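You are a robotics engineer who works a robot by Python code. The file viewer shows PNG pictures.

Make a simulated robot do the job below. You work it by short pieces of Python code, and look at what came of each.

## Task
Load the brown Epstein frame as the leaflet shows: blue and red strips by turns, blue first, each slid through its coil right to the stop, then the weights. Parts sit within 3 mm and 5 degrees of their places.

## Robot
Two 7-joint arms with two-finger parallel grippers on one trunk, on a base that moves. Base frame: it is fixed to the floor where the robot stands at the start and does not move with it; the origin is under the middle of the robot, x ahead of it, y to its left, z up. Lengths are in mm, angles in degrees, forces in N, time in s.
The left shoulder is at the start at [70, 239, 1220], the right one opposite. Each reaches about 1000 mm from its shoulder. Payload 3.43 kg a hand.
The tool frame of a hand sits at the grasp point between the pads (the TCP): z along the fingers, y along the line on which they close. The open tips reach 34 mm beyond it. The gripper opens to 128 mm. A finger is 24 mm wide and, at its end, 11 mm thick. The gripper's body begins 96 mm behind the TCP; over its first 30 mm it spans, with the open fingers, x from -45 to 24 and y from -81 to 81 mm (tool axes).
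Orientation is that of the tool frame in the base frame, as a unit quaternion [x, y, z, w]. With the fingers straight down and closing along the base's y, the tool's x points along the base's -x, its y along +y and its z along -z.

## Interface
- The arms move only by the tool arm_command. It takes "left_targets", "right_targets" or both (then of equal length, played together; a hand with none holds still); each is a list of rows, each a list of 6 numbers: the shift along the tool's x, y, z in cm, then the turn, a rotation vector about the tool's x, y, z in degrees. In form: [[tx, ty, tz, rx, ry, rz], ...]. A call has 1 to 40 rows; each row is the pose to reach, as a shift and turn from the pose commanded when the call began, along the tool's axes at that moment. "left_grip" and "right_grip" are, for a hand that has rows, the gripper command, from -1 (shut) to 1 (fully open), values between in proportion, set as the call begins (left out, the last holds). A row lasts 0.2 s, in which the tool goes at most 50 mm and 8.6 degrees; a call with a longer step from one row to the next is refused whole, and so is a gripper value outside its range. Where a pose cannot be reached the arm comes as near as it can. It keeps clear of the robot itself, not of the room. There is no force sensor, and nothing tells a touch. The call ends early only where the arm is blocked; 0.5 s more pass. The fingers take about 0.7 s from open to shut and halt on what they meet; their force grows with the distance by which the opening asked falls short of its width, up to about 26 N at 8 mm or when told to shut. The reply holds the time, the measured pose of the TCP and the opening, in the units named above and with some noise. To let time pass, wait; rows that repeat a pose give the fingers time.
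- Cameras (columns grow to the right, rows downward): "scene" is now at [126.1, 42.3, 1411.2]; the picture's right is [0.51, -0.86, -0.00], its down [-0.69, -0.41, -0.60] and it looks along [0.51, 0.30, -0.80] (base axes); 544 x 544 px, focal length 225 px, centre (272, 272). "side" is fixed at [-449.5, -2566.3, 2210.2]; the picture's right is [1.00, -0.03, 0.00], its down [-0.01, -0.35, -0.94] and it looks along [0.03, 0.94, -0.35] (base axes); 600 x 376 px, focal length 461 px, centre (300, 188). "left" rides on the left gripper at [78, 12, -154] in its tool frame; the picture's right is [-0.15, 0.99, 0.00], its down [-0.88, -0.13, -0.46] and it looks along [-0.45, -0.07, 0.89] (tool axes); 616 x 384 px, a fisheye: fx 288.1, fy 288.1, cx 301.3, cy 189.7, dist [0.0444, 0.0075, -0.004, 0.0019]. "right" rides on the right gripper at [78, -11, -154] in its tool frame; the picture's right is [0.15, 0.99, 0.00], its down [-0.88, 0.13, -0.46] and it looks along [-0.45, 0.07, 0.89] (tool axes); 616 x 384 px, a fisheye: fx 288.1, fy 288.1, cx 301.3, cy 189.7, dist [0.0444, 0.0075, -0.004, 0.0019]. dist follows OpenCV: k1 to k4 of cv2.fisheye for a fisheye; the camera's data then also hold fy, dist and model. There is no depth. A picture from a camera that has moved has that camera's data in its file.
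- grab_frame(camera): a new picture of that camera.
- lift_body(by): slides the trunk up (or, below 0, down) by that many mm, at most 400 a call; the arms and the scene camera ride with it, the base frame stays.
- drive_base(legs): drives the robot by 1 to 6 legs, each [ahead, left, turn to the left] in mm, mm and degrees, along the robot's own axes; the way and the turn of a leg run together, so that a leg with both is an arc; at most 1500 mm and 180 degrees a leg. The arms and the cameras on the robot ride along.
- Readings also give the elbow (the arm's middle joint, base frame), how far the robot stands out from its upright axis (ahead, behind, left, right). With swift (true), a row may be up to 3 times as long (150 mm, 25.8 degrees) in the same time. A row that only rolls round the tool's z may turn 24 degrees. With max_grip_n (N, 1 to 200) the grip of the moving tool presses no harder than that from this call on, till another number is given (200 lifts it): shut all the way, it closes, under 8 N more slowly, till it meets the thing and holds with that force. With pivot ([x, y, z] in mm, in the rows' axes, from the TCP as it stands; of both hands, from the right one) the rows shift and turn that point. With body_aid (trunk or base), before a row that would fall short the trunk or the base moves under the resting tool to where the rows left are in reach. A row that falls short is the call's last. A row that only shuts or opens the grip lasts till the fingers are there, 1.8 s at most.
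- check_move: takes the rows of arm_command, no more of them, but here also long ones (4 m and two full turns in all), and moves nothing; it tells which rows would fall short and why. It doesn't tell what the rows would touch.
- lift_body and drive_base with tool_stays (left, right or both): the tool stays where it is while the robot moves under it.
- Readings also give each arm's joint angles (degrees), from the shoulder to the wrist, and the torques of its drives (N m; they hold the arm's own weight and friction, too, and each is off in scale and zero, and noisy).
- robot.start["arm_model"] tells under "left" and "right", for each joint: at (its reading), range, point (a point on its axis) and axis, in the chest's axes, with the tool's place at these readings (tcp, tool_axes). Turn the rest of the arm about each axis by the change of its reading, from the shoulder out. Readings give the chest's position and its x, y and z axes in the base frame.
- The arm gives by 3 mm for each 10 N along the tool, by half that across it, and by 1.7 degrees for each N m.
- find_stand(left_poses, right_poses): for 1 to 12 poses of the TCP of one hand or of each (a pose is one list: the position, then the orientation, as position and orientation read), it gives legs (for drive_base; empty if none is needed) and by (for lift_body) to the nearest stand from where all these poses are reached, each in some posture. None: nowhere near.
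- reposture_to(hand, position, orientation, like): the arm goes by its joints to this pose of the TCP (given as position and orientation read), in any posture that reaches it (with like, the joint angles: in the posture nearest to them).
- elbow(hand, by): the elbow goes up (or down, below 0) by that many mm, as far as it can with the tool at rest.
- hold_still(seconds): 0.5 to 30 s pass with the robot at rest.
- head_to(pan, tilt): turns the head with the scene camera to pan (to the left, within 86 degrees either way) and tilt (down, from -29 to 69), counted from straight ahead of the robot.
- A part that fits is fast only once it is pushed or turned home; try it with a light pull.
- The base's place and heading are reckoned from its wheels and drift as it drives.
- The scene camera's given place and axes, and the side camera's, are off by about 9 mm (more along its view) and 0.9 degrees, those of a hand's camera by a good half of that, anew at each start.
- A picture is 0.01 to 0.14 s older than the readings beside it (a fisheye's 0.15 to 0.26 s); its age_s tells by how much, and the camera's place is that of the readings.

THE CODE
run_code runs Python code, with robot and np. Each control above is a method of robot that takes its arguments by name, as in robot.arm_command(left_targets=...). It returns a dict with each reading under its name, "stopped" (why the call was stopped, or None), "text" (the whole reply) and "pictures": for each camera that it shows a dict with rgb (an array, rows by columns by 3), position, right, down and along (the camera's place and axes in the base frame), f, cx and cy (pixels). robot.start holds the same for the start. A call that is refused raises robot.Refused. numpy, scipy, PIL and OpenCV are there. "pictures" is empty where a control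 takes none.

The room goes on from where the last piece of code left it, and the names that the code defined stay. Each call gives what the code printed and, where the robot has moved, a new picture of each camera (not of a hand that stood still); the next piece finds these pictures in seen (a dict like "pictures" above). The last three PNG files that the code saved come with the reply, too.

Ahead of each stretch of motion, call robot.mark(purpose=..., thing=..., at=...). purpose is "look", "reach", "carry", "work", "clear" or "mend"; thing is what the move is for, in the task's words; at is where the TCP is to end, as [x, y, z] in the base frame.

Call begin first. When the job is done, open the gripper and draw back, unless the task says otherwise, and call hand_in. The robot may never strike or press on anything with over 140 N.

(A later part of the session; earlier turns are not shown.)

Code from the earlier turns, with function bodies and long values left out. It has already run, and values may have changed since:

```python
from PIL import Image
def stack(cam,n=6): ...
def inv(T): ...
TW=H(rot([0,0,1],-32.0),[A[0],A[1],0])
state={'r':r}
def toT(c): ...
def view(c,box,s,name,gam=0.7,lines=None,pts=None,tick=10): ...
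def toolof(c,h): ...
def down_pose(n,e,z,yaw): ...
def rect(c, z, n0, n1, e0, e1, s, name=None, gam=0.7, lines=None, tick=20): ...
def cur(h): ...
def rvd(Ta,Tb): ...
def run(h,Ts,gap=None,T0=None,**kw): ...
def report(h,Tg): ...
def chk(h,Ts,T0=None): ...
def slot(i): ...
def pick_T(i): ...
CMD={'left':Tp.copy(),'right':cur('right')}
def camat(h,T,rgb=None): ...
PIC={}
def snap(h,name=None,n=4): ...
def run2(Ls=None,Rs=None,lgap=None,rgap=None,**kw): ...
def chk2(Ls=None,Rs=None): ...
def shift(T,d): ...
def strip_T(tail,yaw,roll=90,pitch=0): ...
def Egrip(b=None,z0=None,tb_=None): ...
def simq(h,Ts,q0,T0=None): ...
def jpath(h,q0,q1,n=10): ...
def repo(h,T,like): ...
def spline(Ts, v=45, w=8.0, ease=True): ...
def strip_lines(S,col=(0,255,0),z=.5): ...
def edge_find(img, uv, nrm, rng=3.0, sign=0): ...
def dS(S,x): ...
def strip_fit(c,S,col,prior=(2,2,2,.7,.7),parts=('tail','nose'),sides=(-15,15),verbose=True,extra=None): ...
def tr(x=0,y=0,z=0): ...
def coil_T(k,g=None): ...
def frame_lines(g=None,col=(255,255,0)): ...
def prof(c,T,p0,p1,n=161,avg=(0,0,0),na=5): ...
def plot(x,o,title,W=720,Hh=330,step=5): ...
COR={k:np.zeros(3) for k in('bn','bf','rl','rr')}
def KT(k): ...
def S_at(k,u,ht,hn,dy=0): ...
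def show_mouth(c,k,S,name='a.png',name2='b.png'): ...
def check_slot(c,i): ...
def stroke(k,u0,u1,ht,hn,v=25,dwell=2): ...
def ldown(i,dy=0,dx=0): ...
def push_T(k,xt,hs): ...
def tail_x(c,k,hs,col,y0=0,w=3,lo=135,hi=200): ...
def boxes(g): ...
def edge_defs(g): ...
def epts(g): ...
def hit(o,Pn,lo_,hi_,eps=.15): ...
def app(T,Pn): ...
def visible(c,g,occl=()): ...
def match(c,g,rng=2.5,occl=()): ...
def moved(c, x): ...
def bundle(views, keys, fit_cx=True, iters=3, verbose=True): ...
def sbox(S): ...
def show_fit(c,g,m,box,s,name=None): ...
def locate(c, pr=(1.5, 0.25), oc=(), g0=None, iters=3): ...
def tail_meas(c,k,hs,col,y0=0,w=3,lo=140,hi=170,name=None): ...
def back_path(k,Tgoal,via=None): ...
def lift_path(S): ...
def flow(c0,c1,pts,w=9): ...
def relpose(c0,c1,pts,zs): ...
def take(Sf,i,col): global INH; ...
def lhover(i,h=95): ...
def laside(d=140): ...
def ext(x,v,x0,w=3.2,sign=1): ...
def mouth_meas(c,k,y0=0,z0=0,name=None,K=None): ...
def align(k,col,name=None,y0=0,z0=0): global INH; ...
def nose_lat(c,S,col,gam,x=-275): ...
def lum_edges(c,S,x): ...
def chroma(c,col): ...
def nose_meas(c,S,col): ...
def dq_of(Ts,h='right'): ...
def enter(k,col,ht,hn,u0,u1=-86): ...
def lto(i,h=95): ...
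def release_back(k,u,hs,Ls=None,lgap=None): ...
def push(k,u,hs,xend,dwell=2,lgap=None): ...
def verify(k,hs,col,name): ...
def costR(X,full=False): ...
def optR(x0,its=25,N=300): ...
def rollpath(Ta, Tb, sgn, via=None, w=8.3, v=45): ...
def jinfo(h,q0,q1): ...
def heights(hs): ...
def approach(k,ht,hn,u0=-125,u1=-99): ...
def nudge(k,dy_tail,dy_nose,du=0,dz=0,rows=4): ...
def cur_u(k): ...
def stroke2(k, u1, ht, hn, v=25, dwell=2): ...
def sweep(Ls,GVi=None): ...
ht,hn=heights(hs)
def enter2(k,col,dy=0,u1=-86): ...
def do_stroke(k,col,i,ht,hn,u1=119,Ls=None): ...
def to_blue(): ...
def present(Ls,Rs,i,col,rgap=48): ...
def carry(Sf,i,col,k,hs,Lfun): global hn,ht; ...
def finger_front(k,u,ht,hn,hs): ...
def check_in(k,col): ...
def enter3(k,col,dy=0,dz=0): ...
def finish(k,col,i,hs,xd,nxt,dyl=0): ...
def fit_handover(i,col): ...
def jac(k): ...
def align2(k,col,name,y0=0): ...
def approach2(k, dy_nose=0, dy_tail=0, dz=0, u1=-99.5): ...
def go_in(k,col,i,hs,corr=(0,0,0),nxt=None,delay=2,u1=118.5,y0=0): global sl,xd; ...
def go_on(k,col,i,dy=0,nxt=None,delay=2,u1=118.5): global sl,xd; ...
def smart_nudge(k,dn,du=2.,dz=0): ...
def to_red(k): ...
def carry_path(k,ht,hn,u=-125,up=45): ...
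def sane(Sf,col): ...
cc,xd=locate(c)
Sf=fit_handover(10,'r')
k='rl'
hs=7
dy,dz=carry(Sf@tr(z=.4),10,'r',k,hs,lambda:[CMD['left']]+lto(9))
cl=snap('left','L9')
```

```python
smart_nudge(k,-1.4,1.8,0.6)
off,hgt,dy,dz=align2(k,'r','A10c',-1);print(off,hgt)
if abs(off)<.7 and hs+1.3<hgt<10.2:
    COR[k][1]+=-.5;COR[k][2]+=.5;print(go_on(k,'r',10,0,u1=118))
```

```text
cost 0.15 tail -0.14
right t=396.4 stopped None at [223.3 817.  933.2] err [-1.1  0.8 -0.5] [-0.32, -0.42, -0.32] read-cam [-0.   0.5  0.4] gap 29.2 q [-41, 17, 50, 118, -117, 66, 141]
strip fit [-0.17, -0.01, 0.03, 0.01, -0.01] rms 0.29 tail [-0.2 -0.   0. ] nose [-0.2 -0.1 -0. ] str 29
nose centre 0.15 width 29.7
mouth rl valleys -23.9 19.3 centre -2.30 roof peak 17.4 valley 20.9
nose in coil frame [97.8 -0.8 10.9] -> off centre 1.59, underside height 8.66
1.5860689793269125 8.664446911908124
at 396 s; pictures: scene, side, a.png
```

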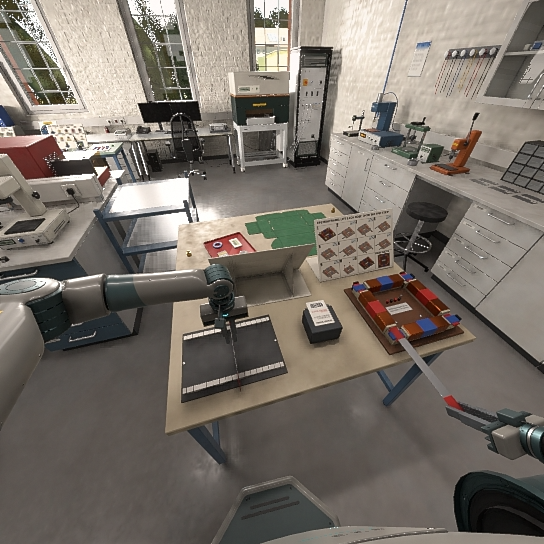

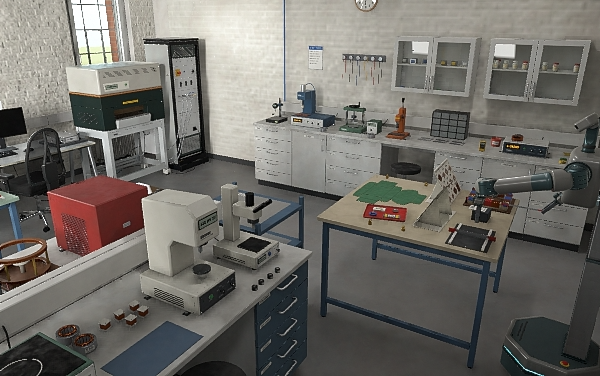

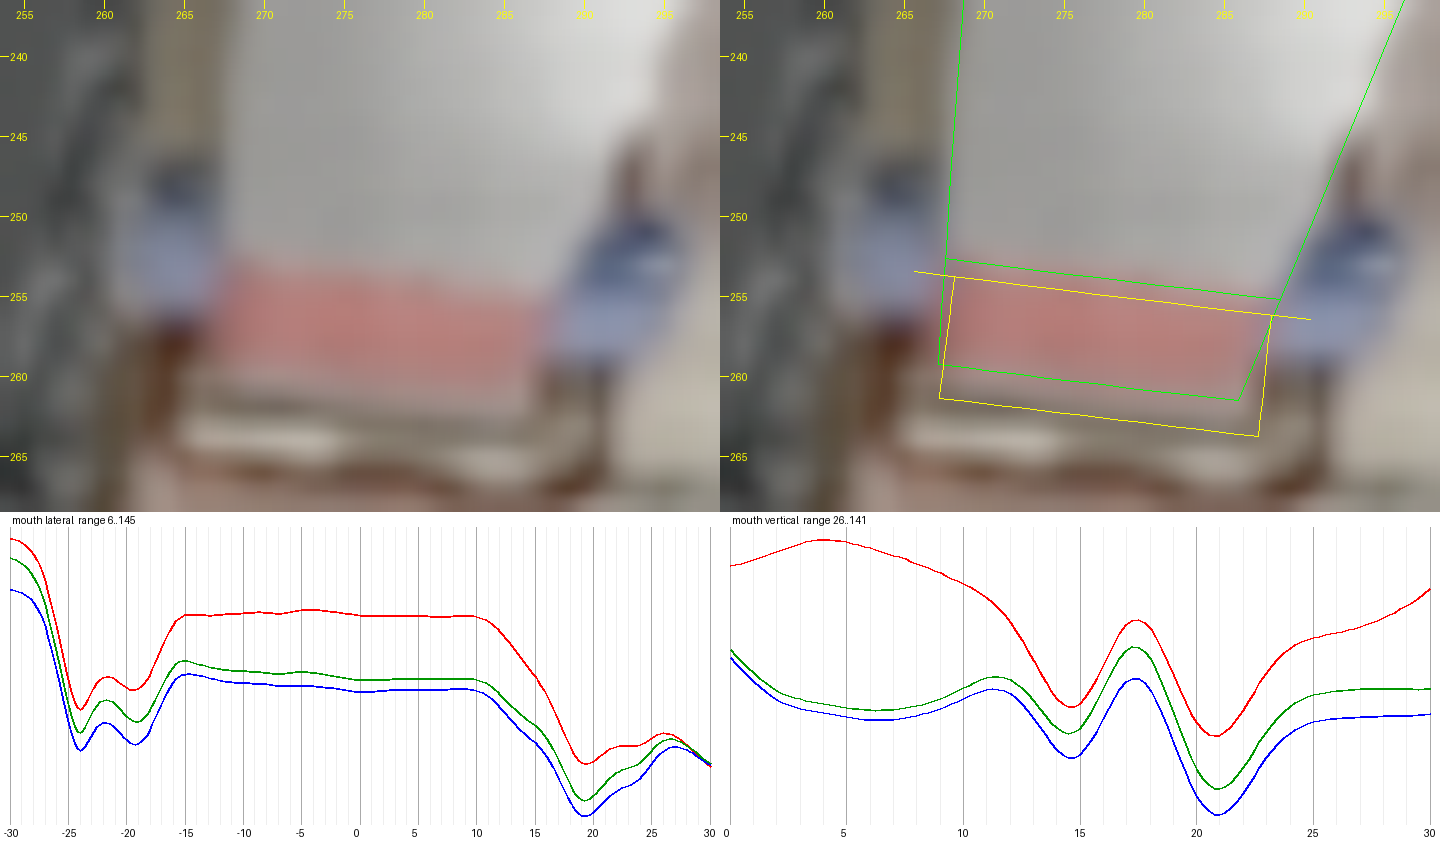

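```python
nudge('rl',-1.0,-1.3,0,0,rows=3)
off,hgt,dy,dz=align2(k,'r','A10d',-2.5);print(off,hgt)
if abs(off)<.7 and hs+1.3<hgt<10.2:
    COR[k][1]+=-.7;COR[k][2]+=.5;print(go_on(k,'r',10,0,u1=118))
```

```text
right t=397.0 stopped None at [224.5 816.6 932.6] err [ 0.2  1.4 -1.1] [-0.27, -0.24, 0.11] read-cam [ 0.4 -1.   1. ] gap 29.2 q [-41, 17, 49, 118, -116, 66, 140]
cmd [0.28, -0.32, 6.59] [-0.02, -0.93, 0.26] 
fk  [0.91, -0.45, 9.97] [-0.31, -0.97, 0.4] [-0.2, 0.7, 0.8, 1.4, -0.1, 2.2, 1.6] 
cam [2.56, -0.03, 4.61] [-0.13, -0.99, 0.41]
strip fit [0.22, -0.02, 0.08, -0.09, 0.01] rms 0.30 tail [ 0.2 -0.   0.1] nose [0.2 0.5 0.1] str 32
nose centre 0.21 width 30.0
mouth rl valleys -21.4 21.3 centre -0.07 roof peak 16.4 valley 19.9
nose in coil frame [98.  -1.6 11. ] -> off centre -1.44, underside height 9.83
-1.4445138429414057 9.831743177382332
at 397 s; pictures: scene, side, a.png
```

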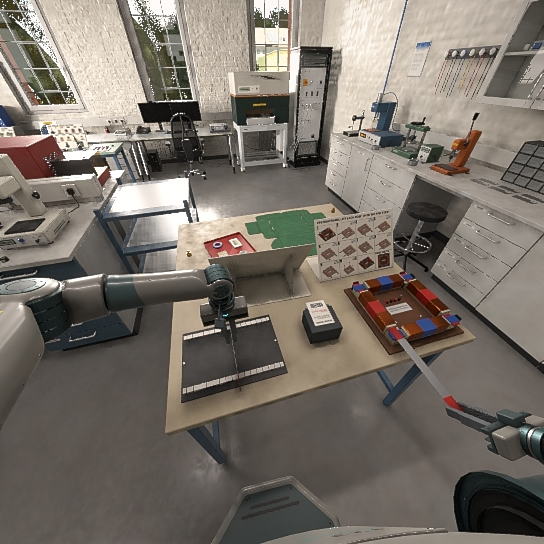

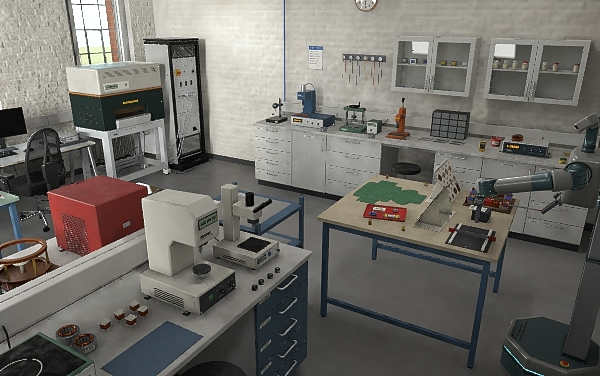

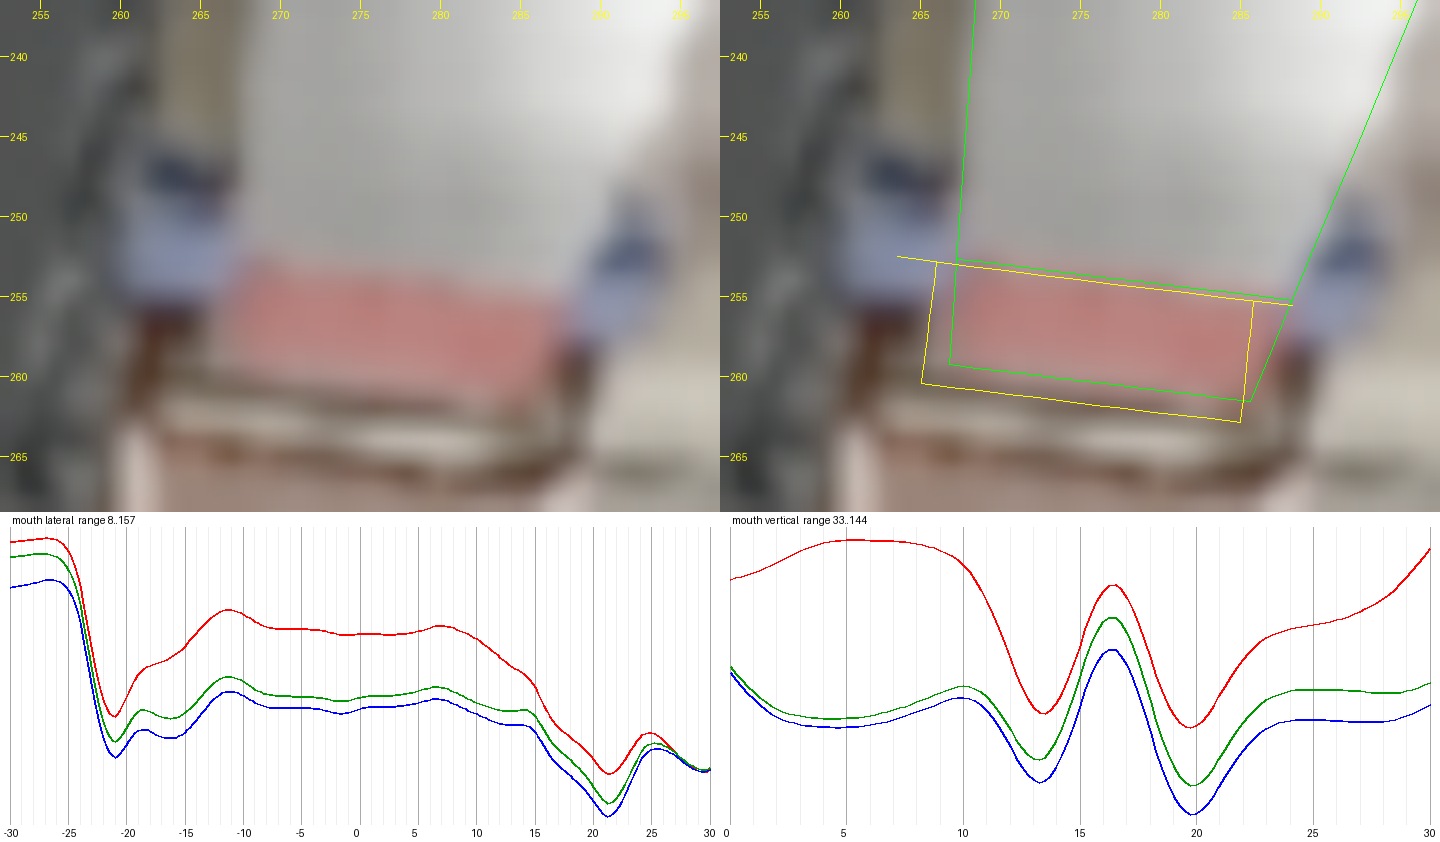

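```python
nudge('rl',0,1.25,1.0,0,rows=3)
off,hgt,dy,dz=align2(k,'r','A10e',0);print(off,hgt)
if abs(off)<.75 and hs+1.3<hgt<10.4:
    COR[k][1]+=-.4;COR[k][2]+=.3;print(go_on(k,'r',10,0,u1=118))
```

```text
right t=397.7 stopped None at [221.8 815.4 933.2] err [-1.5  0.1 -0.5] [-0.36, -0.35, -0.1] read-cam [ 0.8 -0.9 -0.1] gap 29.2 q [-41, 17, 49, 118, -117, 66, 141]
cmd [-1.0, 0.02, -0.0] [-0.0, 0.0, -0.24] 
fk  [-2.03, 0.4, 0.71] [0.1, -0.17, -0.45] [0.3, 0.0, -0.1, 0.3, -0.8, 0.2, 0.9] 
cam [-2.71, -1.23, 0.6] [-0.09, -0.12, -0.45]
strip fit [-0.26, -0.0, -0.08, 0.0, 0.0] rms 0.32 tail [-0.3 -0.  -0.1] nose [-0.3 -0.  -0.1] str 31
nose centre 0.01 width 29.4
mouth rl valleys -20.4 21.8 centre 0.74 roof peak 16.4 valley 19.7
nose in coil frame [96.8 -0.4 11. ] -> off centre -1.14, underside height 9.82
-1.135793150878034 9.820825082436546
at 398 s; pictures: scene, side, a.png
```

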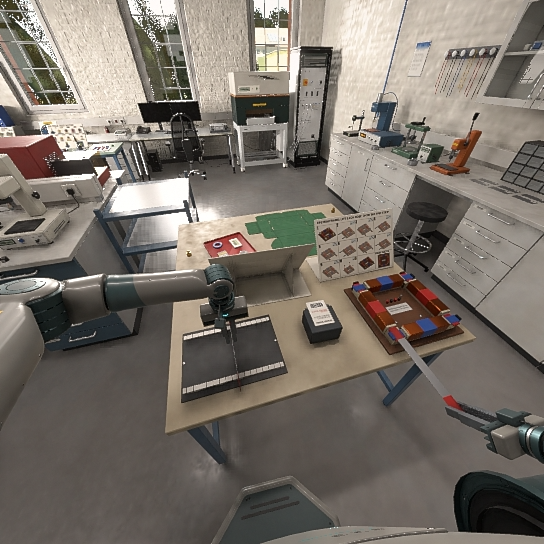

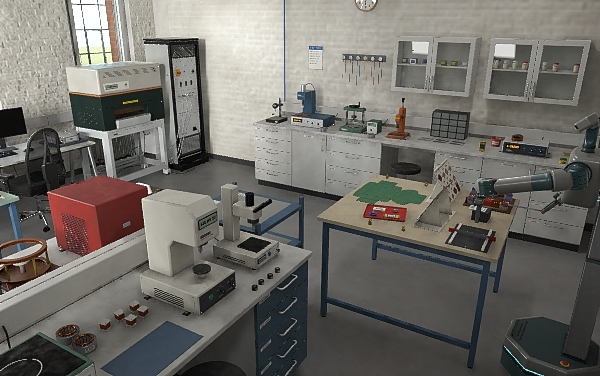

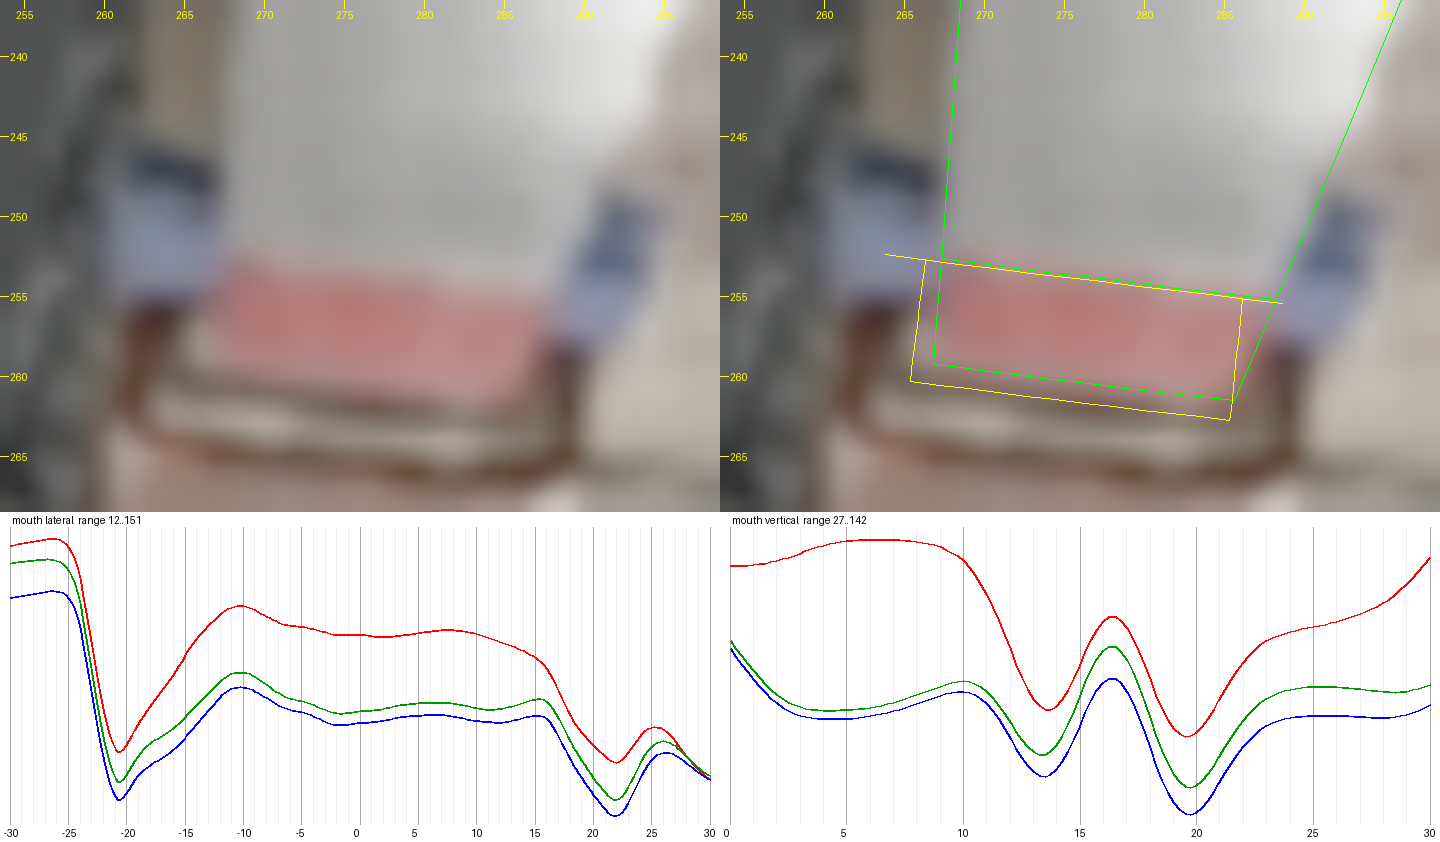

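```python
state['r']=robot.hold_still(seconds=0.5)
off,hgt,dy,dz=align2(k,'r','A10f',0);print(off,hgt)
```

```text
strip fit [0.03, 0.03, -0.01, 0.05, 0.01] rms 0.30 tail [ 0.  0. -0.] nose [ 0.  -0.2  0. ] str 31
nose centre 0.22 width 29.8
mouth rl valleys -21.7 20.5 centre -0.63 roof peak 17.0 valley 20.3
nose in coil frame [96.8 -0.6 11. ] -> off centre 0.09, underside height 9.22
0.09372513442464647 9.224462565036845
at 398 s; pictures: scene, side, a.png
```

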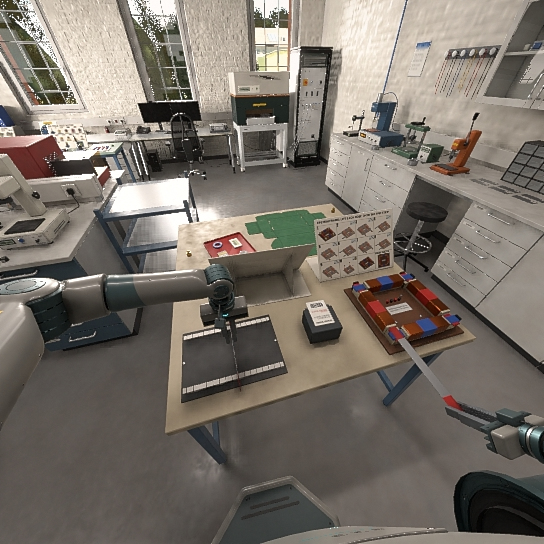

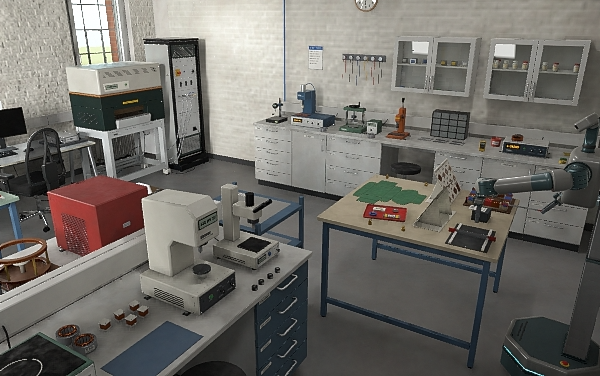

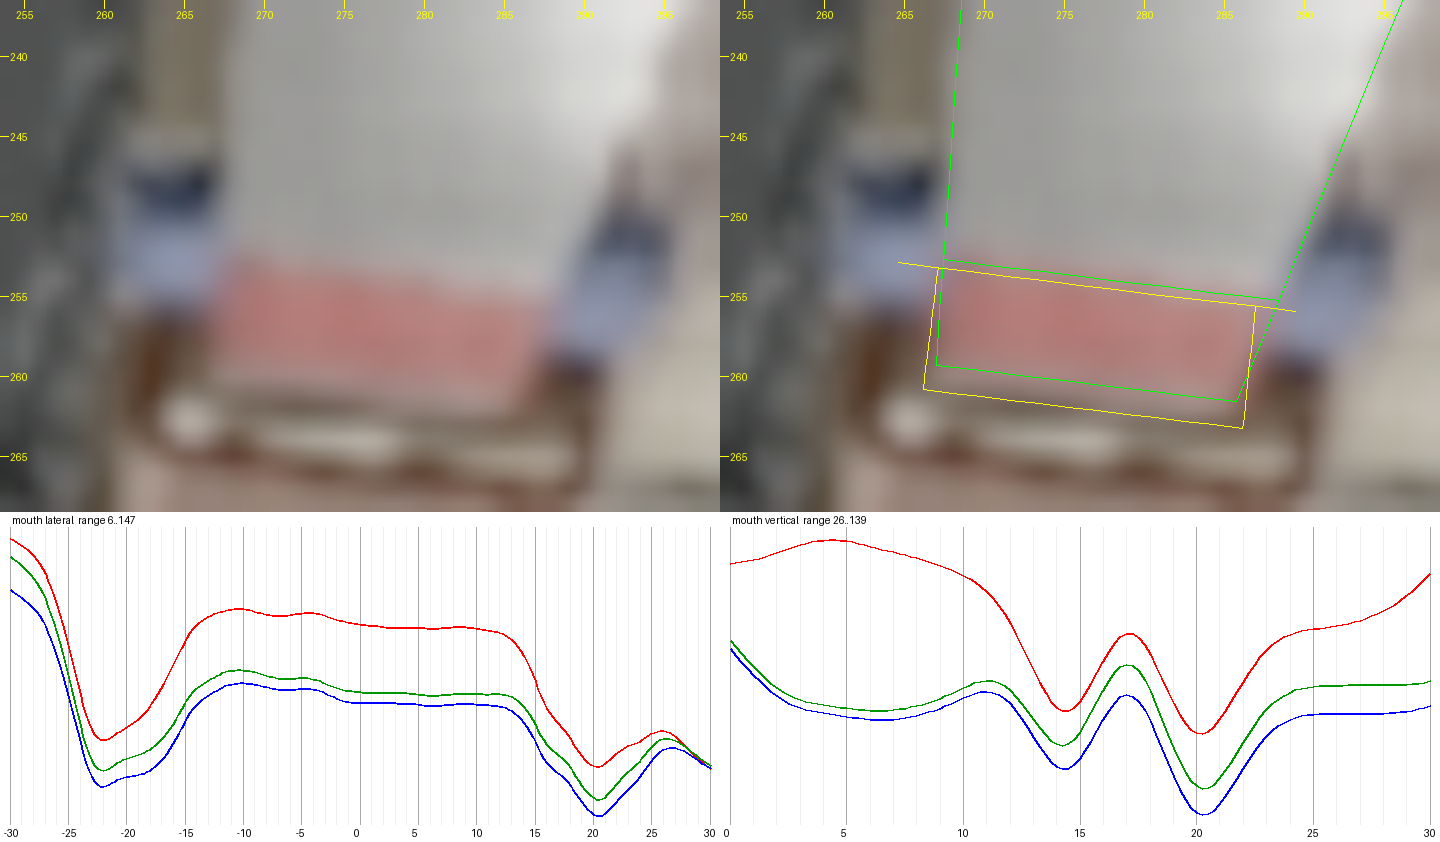

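```python
COR[k][1]+=-.5;COR[k][2]+=.6;print(COR[k],go_on(k,'r',10,0,u1=118))
```

```text
right t=399.4 stopped None at [212.9 816.2 934.3] err [0.3 0.8 0.7] [-0.37, -0.29, -0.03] read-cam [ 0.  -1.  -0.1] gap 29.2 q [-40, 17, 49, 118, -118, 66, 142]
strip fit [0.49, -0.04, -0.36, -0.01, 0.67] rms 0.41 tail [ 0.5 -0.  -0.4] nose [0.5 0.  3.2] str 21
mouth rl valleys -21.9 21.0 centre -0.48 roof peak 16.1 valley 19.3
slip 0.5 lag 0.3 [-7.81, 7.39, 7.46, 8.66, 0.11, -1.15, -0.21]
right t=402.0 stopped None at [  8.7 820.3 933.1] err [ 0.1  1.  -0.4] [-0.33, -0.27, -0.19] read-cam [ 0.3 -1.2  1.2] gap 29.2 q [-14, 25, 31, 109, -135, 72, 157]
strip fit [-0.52, -0.05, -0.17, -0.01, 0.05] rms 0.21 tail [-0.5 -0.1 -0.2] nose [-0.5  0.   0.1] str 25
slip [-0.5 -0.1 -0.2]
locate 129 med 0.26 [0.03, -2.7, 0.04, -0.2, -0.15, -0.22]
real tail [180.6  -0.   10.6] nose [-119.4    1.2    9.9] [3.43, 11.89, 6.66, 10.2, -0.01, -1.24, -0.23]
[-1.   2.8  0.6] True
at 402 s; pictures: scene, right, side, b.png, a.png
```

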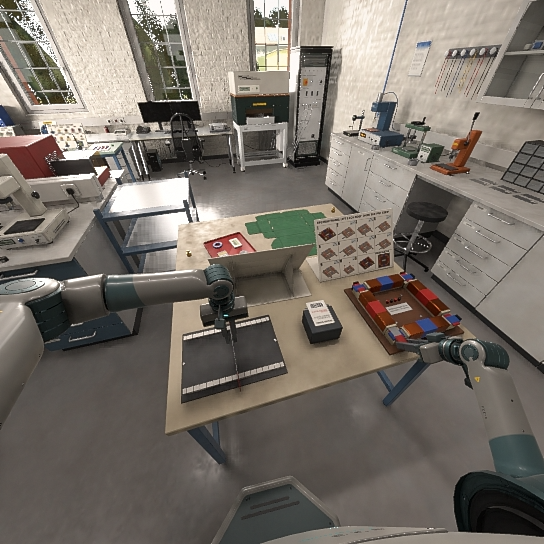

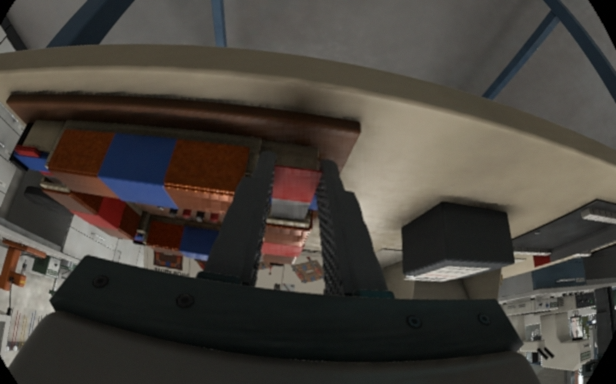

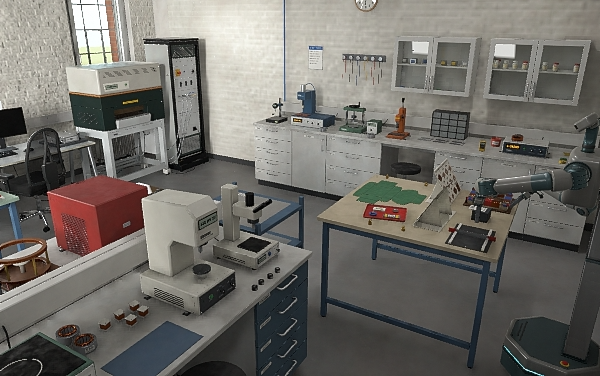

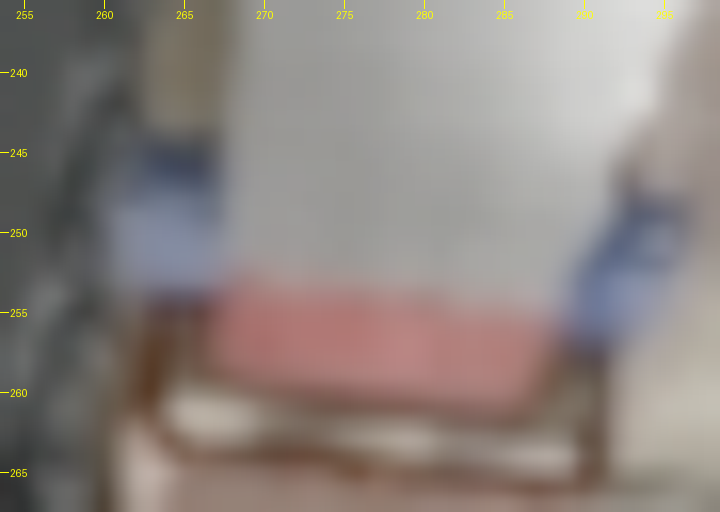

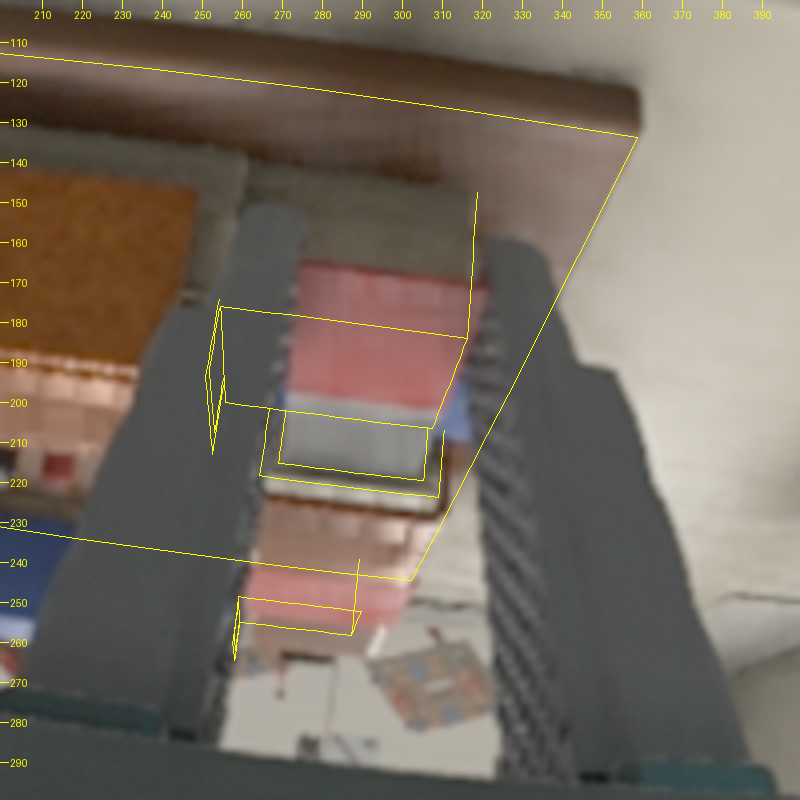

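```python
xd2=xd.copy();xd2[0]=0.4;COR[k][2]=0.
xe=finish(k,'r',10,hs,xd2,9)
```

```text
COR x -0.7469993659519588 u 118.25296313405093
left t=403.5 stopped None at [-161.7  233.8  910. ] err [-0.2 -0.4  0. ] [0.01, -0.2, 0.06] read-cam [-0.5  0.9  0.3] gap 12.1 q [69, 19, -103, 87, 70, -70, 79]
right t=403.5 stopped None at [ 36.4 818.6 940.2] err [-0.8 -0.1  0.1] [-0.28, 0.02, -0.16] read-cam [-0.4 -0.3  0.4] gap 41.0 q [-18, 24, 34, 112, -133, 72, 156]
left t=406.1 stopped None at [-162.4  234.7  910.7] err [-1.   0.6  0.7] [0.27, 0.12, 0.11] read-cam [ 0.8 -0.2 -0.1] gap 0.2 q [69, 19, -103, 87, 70, -70, 79]
right t=406.1 stopped None at [ -4.1 819.8 941.2] err [1.5 0.3 1.1] [-0.25, -0.51, -0.16] read-cam [ 0.5 -1.  -0.4] gap 12.3 q [-12, 25, 31, 109, -136, 74, 158]
left gap 0.2
locate 162 med 0.30 [1.31, -2.58, 0.9, -0.17, -0.14, -0.29]
TAIL rl 158.5 torques [7.82, 12.17, 4.83, 9.59, 0.39, -2.18, -0.18]
at 406 s; pictures: scene, right, left, side, b.png, a.png
```

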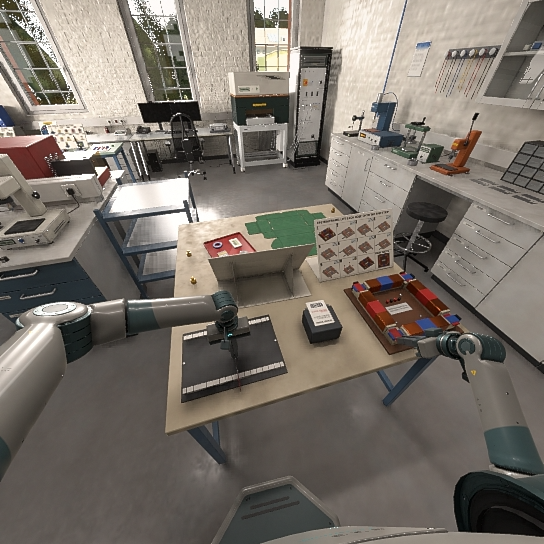

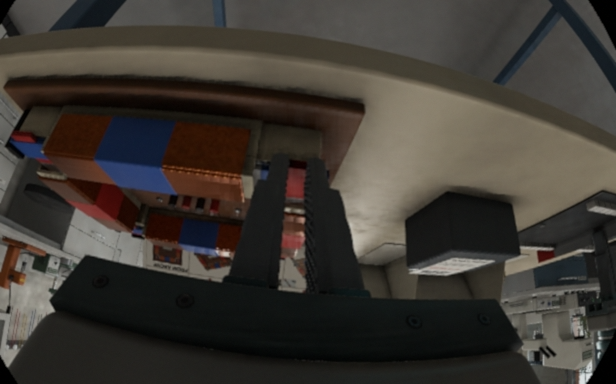

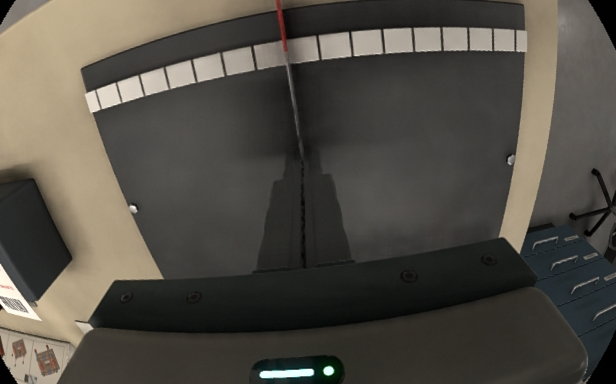

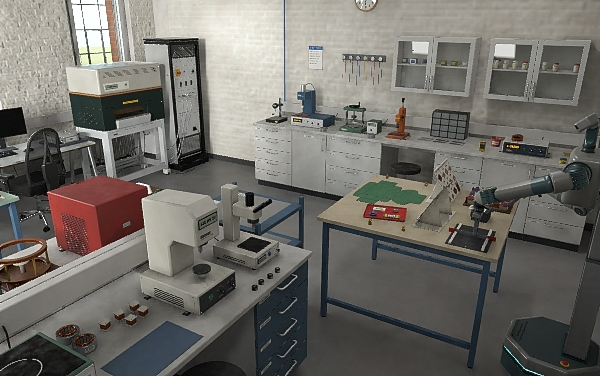

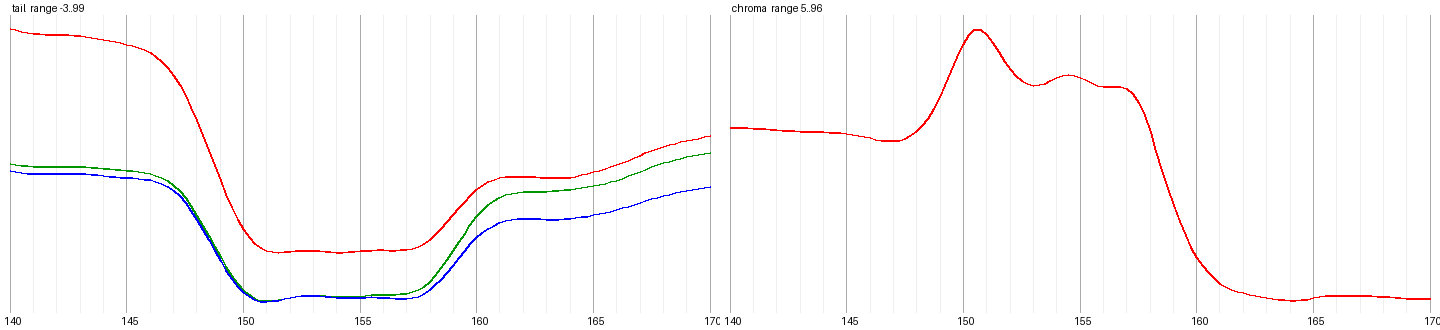

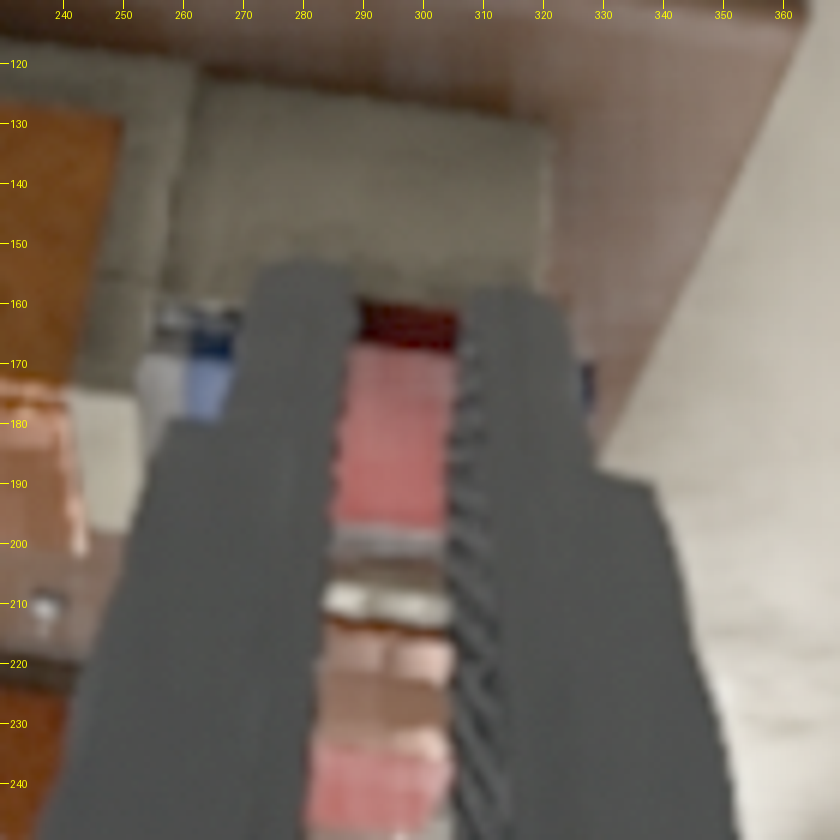

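```python
print(list(PIC.keys()))
print(TW,inv(TW)[:3,3])
print({k_:v for k_,v in state['r'].items() if k_ not in('pictures','text')})
```

```text
['L7', 'H1', 'H1L', 'H1a', 'H1b', 'H1c', 'I1', 'L8', 'I2', 'I3', 'I4', 'L9', 'P0', 'P1', 'F1', 'F2', 'R3', 'P2', 'H2', 'H2L', 'G2', 'I5', 'I6', 'I7', 'I8', 'I9', 'E', 'I10', 'L10', 'P3', 'P3c', 'H3', 'G16', 'I11', 'I12', 'I13', 'A16c', 'A16d', 'S16', 'V16', 'V16c', 'H15', 'G15', 'A15a', 'L3', 'A15b', 'S15', 'V15', 'V15c', 'O1', 'G3', 'A3a', 'S3', 'L4', 'V3', 'V3c', 'H4', 'G4', 'A4a', 'A4b', 'S4', 'L14', 'V4', 'V4c', 'H14', 'G14', 'A14a', 'L13', 'A14b', 'A14c', 'S14', 'V14', 'V14c', 'H13', 'G13', 'A13a', 'L5', 'A13b', 'S13', 'V13', 'V13c', 'O2', 'O2c', 'H5', 'G5', 'A5a', 'A5b', 'A5c', 'S5', 'L6', 'V5', 'V5c', 'H6', 'G6', 'A6a', 'A6b', 'S6', 'L12', 'V6', 'V6c', 'H12', 'G12', 'A12a', 'L11', 'A12b', 'S12', 'V12', 'V12c', 'H11', 'G11', 'A11a', 'A11b', 'A11c', 'S11', 'V11', 'V11c', 'O3', 'O3c', 'H7', 'G7', 'A7a', 'A7b', 'S7', 'V7', 'V7c', 'H8', 'G8', 'A8a', 'A8b', 'S8', 'V8', 'V8c', 'H10', 'G10', 'A10a', 'A10b', 'A10c', 'A10d', 'A10e', 'A10f', 'S10', 'V10', 'V10c']
[[   0.8    0.5    0.   828. ]
 [  -0.5    0.8    0.  -158. ]
 [   0.     0.     1.     0. ]
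 [   0.     0.     0.     1. ]] [-785.9 -304.8    0. ]
{'stopped': None, 'clock': 406.1, 'left_position': [815.2, 126.6, 910.6], 'left_orientation': [0.958, -0.285, 0.001, -0.001], 'left_finger_gap': 0.2, 'left_joint angles': [69.2, 18.8, -103.3, 87.4, 70.0, -69.8, 79.1], 'left_joint torques': [25.62, 1.19, 15.54, 0.82, -0.15, 0.41, 0.13], 'left_elbow': [724.3, -177.3, 1274.1], 'right_position': [1258.9, 538.3, 940.8], 'right_orientation': [0.907, -0.272, -0.308, -0.09], 'right_finger_gap': 12.3, 'right_joint angles': [-11.8, 25.3, 30.6, 108.7, -136.3, 73.8, 157.5], 'right_joint torques': [7.82, 12.17, 4.83, 9.59, 0.39, -2.18, -0.18], 'right_elbow': [1553.1, 177.4, 1048.3], "left joints allow a turn about the tool's z of": [250.0, -100.0], "right joints allow a turn about the tool's z of": [60.0, -360.0], 'trunk travel left (down, up)': [-909.0, 31.0], 'robot x, y, heading': [1297.4, -182.3, 142.4], 'stands out': [620.0, 299.0, 423.0, 619.0], 'chest position': [1299.2, -178.7, 1428.1], 'chest axes': [[-0.7916, 0.6111, -0.0018], [-0.6111, -0.7916, 0.0011], [-0.0008, 0.0019, 1.0]], 'head pan, tilt': [-10.1, 42.0]}
at 406 s; pictures: none, as the robot has not moved
```

```python
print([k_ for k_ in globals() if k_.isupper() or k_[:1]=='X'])
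cs_=toT(stack('scene',8));cd_=toT(stack('side',8))
print(cs_['position'],cd_['position'])
im1,_=rect(cs_,0,-2600,900,-1200,2900,0.3,None,.7,tick=200,lines=[((15,0),(15,1150)),((15,1150),(-1237,1150)),((-1237,1150),(-1237,0)),((-1237,0),(15,0))])
im1.save('a.png')
view(cs_,(160,130,544,420),4,'b.png',.7,tick=20)
view(cd_,(300,90,600,376),4,'c.png',.6,tick=20)
```

```text
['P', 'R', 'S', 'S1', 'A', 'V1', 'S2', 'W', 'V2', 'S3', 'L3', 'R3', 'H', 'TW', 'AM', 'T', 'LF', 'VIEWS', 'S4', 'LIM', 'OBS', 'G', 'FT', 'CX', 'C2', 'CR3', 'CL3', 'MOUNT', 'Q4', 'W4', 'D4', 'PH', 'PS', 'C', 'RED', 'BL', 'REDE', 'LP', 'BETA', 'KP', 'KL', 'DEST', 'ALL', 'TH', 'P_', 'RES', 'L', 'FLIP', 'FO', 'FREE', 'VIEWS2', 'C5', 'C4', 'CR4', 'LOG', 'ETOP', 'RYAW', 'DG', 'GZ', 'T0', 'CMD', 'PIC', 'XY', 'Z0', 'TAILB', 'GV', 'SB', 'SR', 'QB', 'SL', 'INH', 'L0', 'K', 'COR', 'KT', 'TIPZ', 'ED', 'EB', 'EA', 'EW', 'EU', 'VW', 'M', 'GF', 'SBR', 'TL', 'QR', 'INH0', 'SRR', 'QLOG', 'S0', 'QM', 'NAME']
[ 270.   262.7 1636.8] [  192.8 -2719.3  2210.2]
at 406 s; pictures: a.png, b.png, c.png
```

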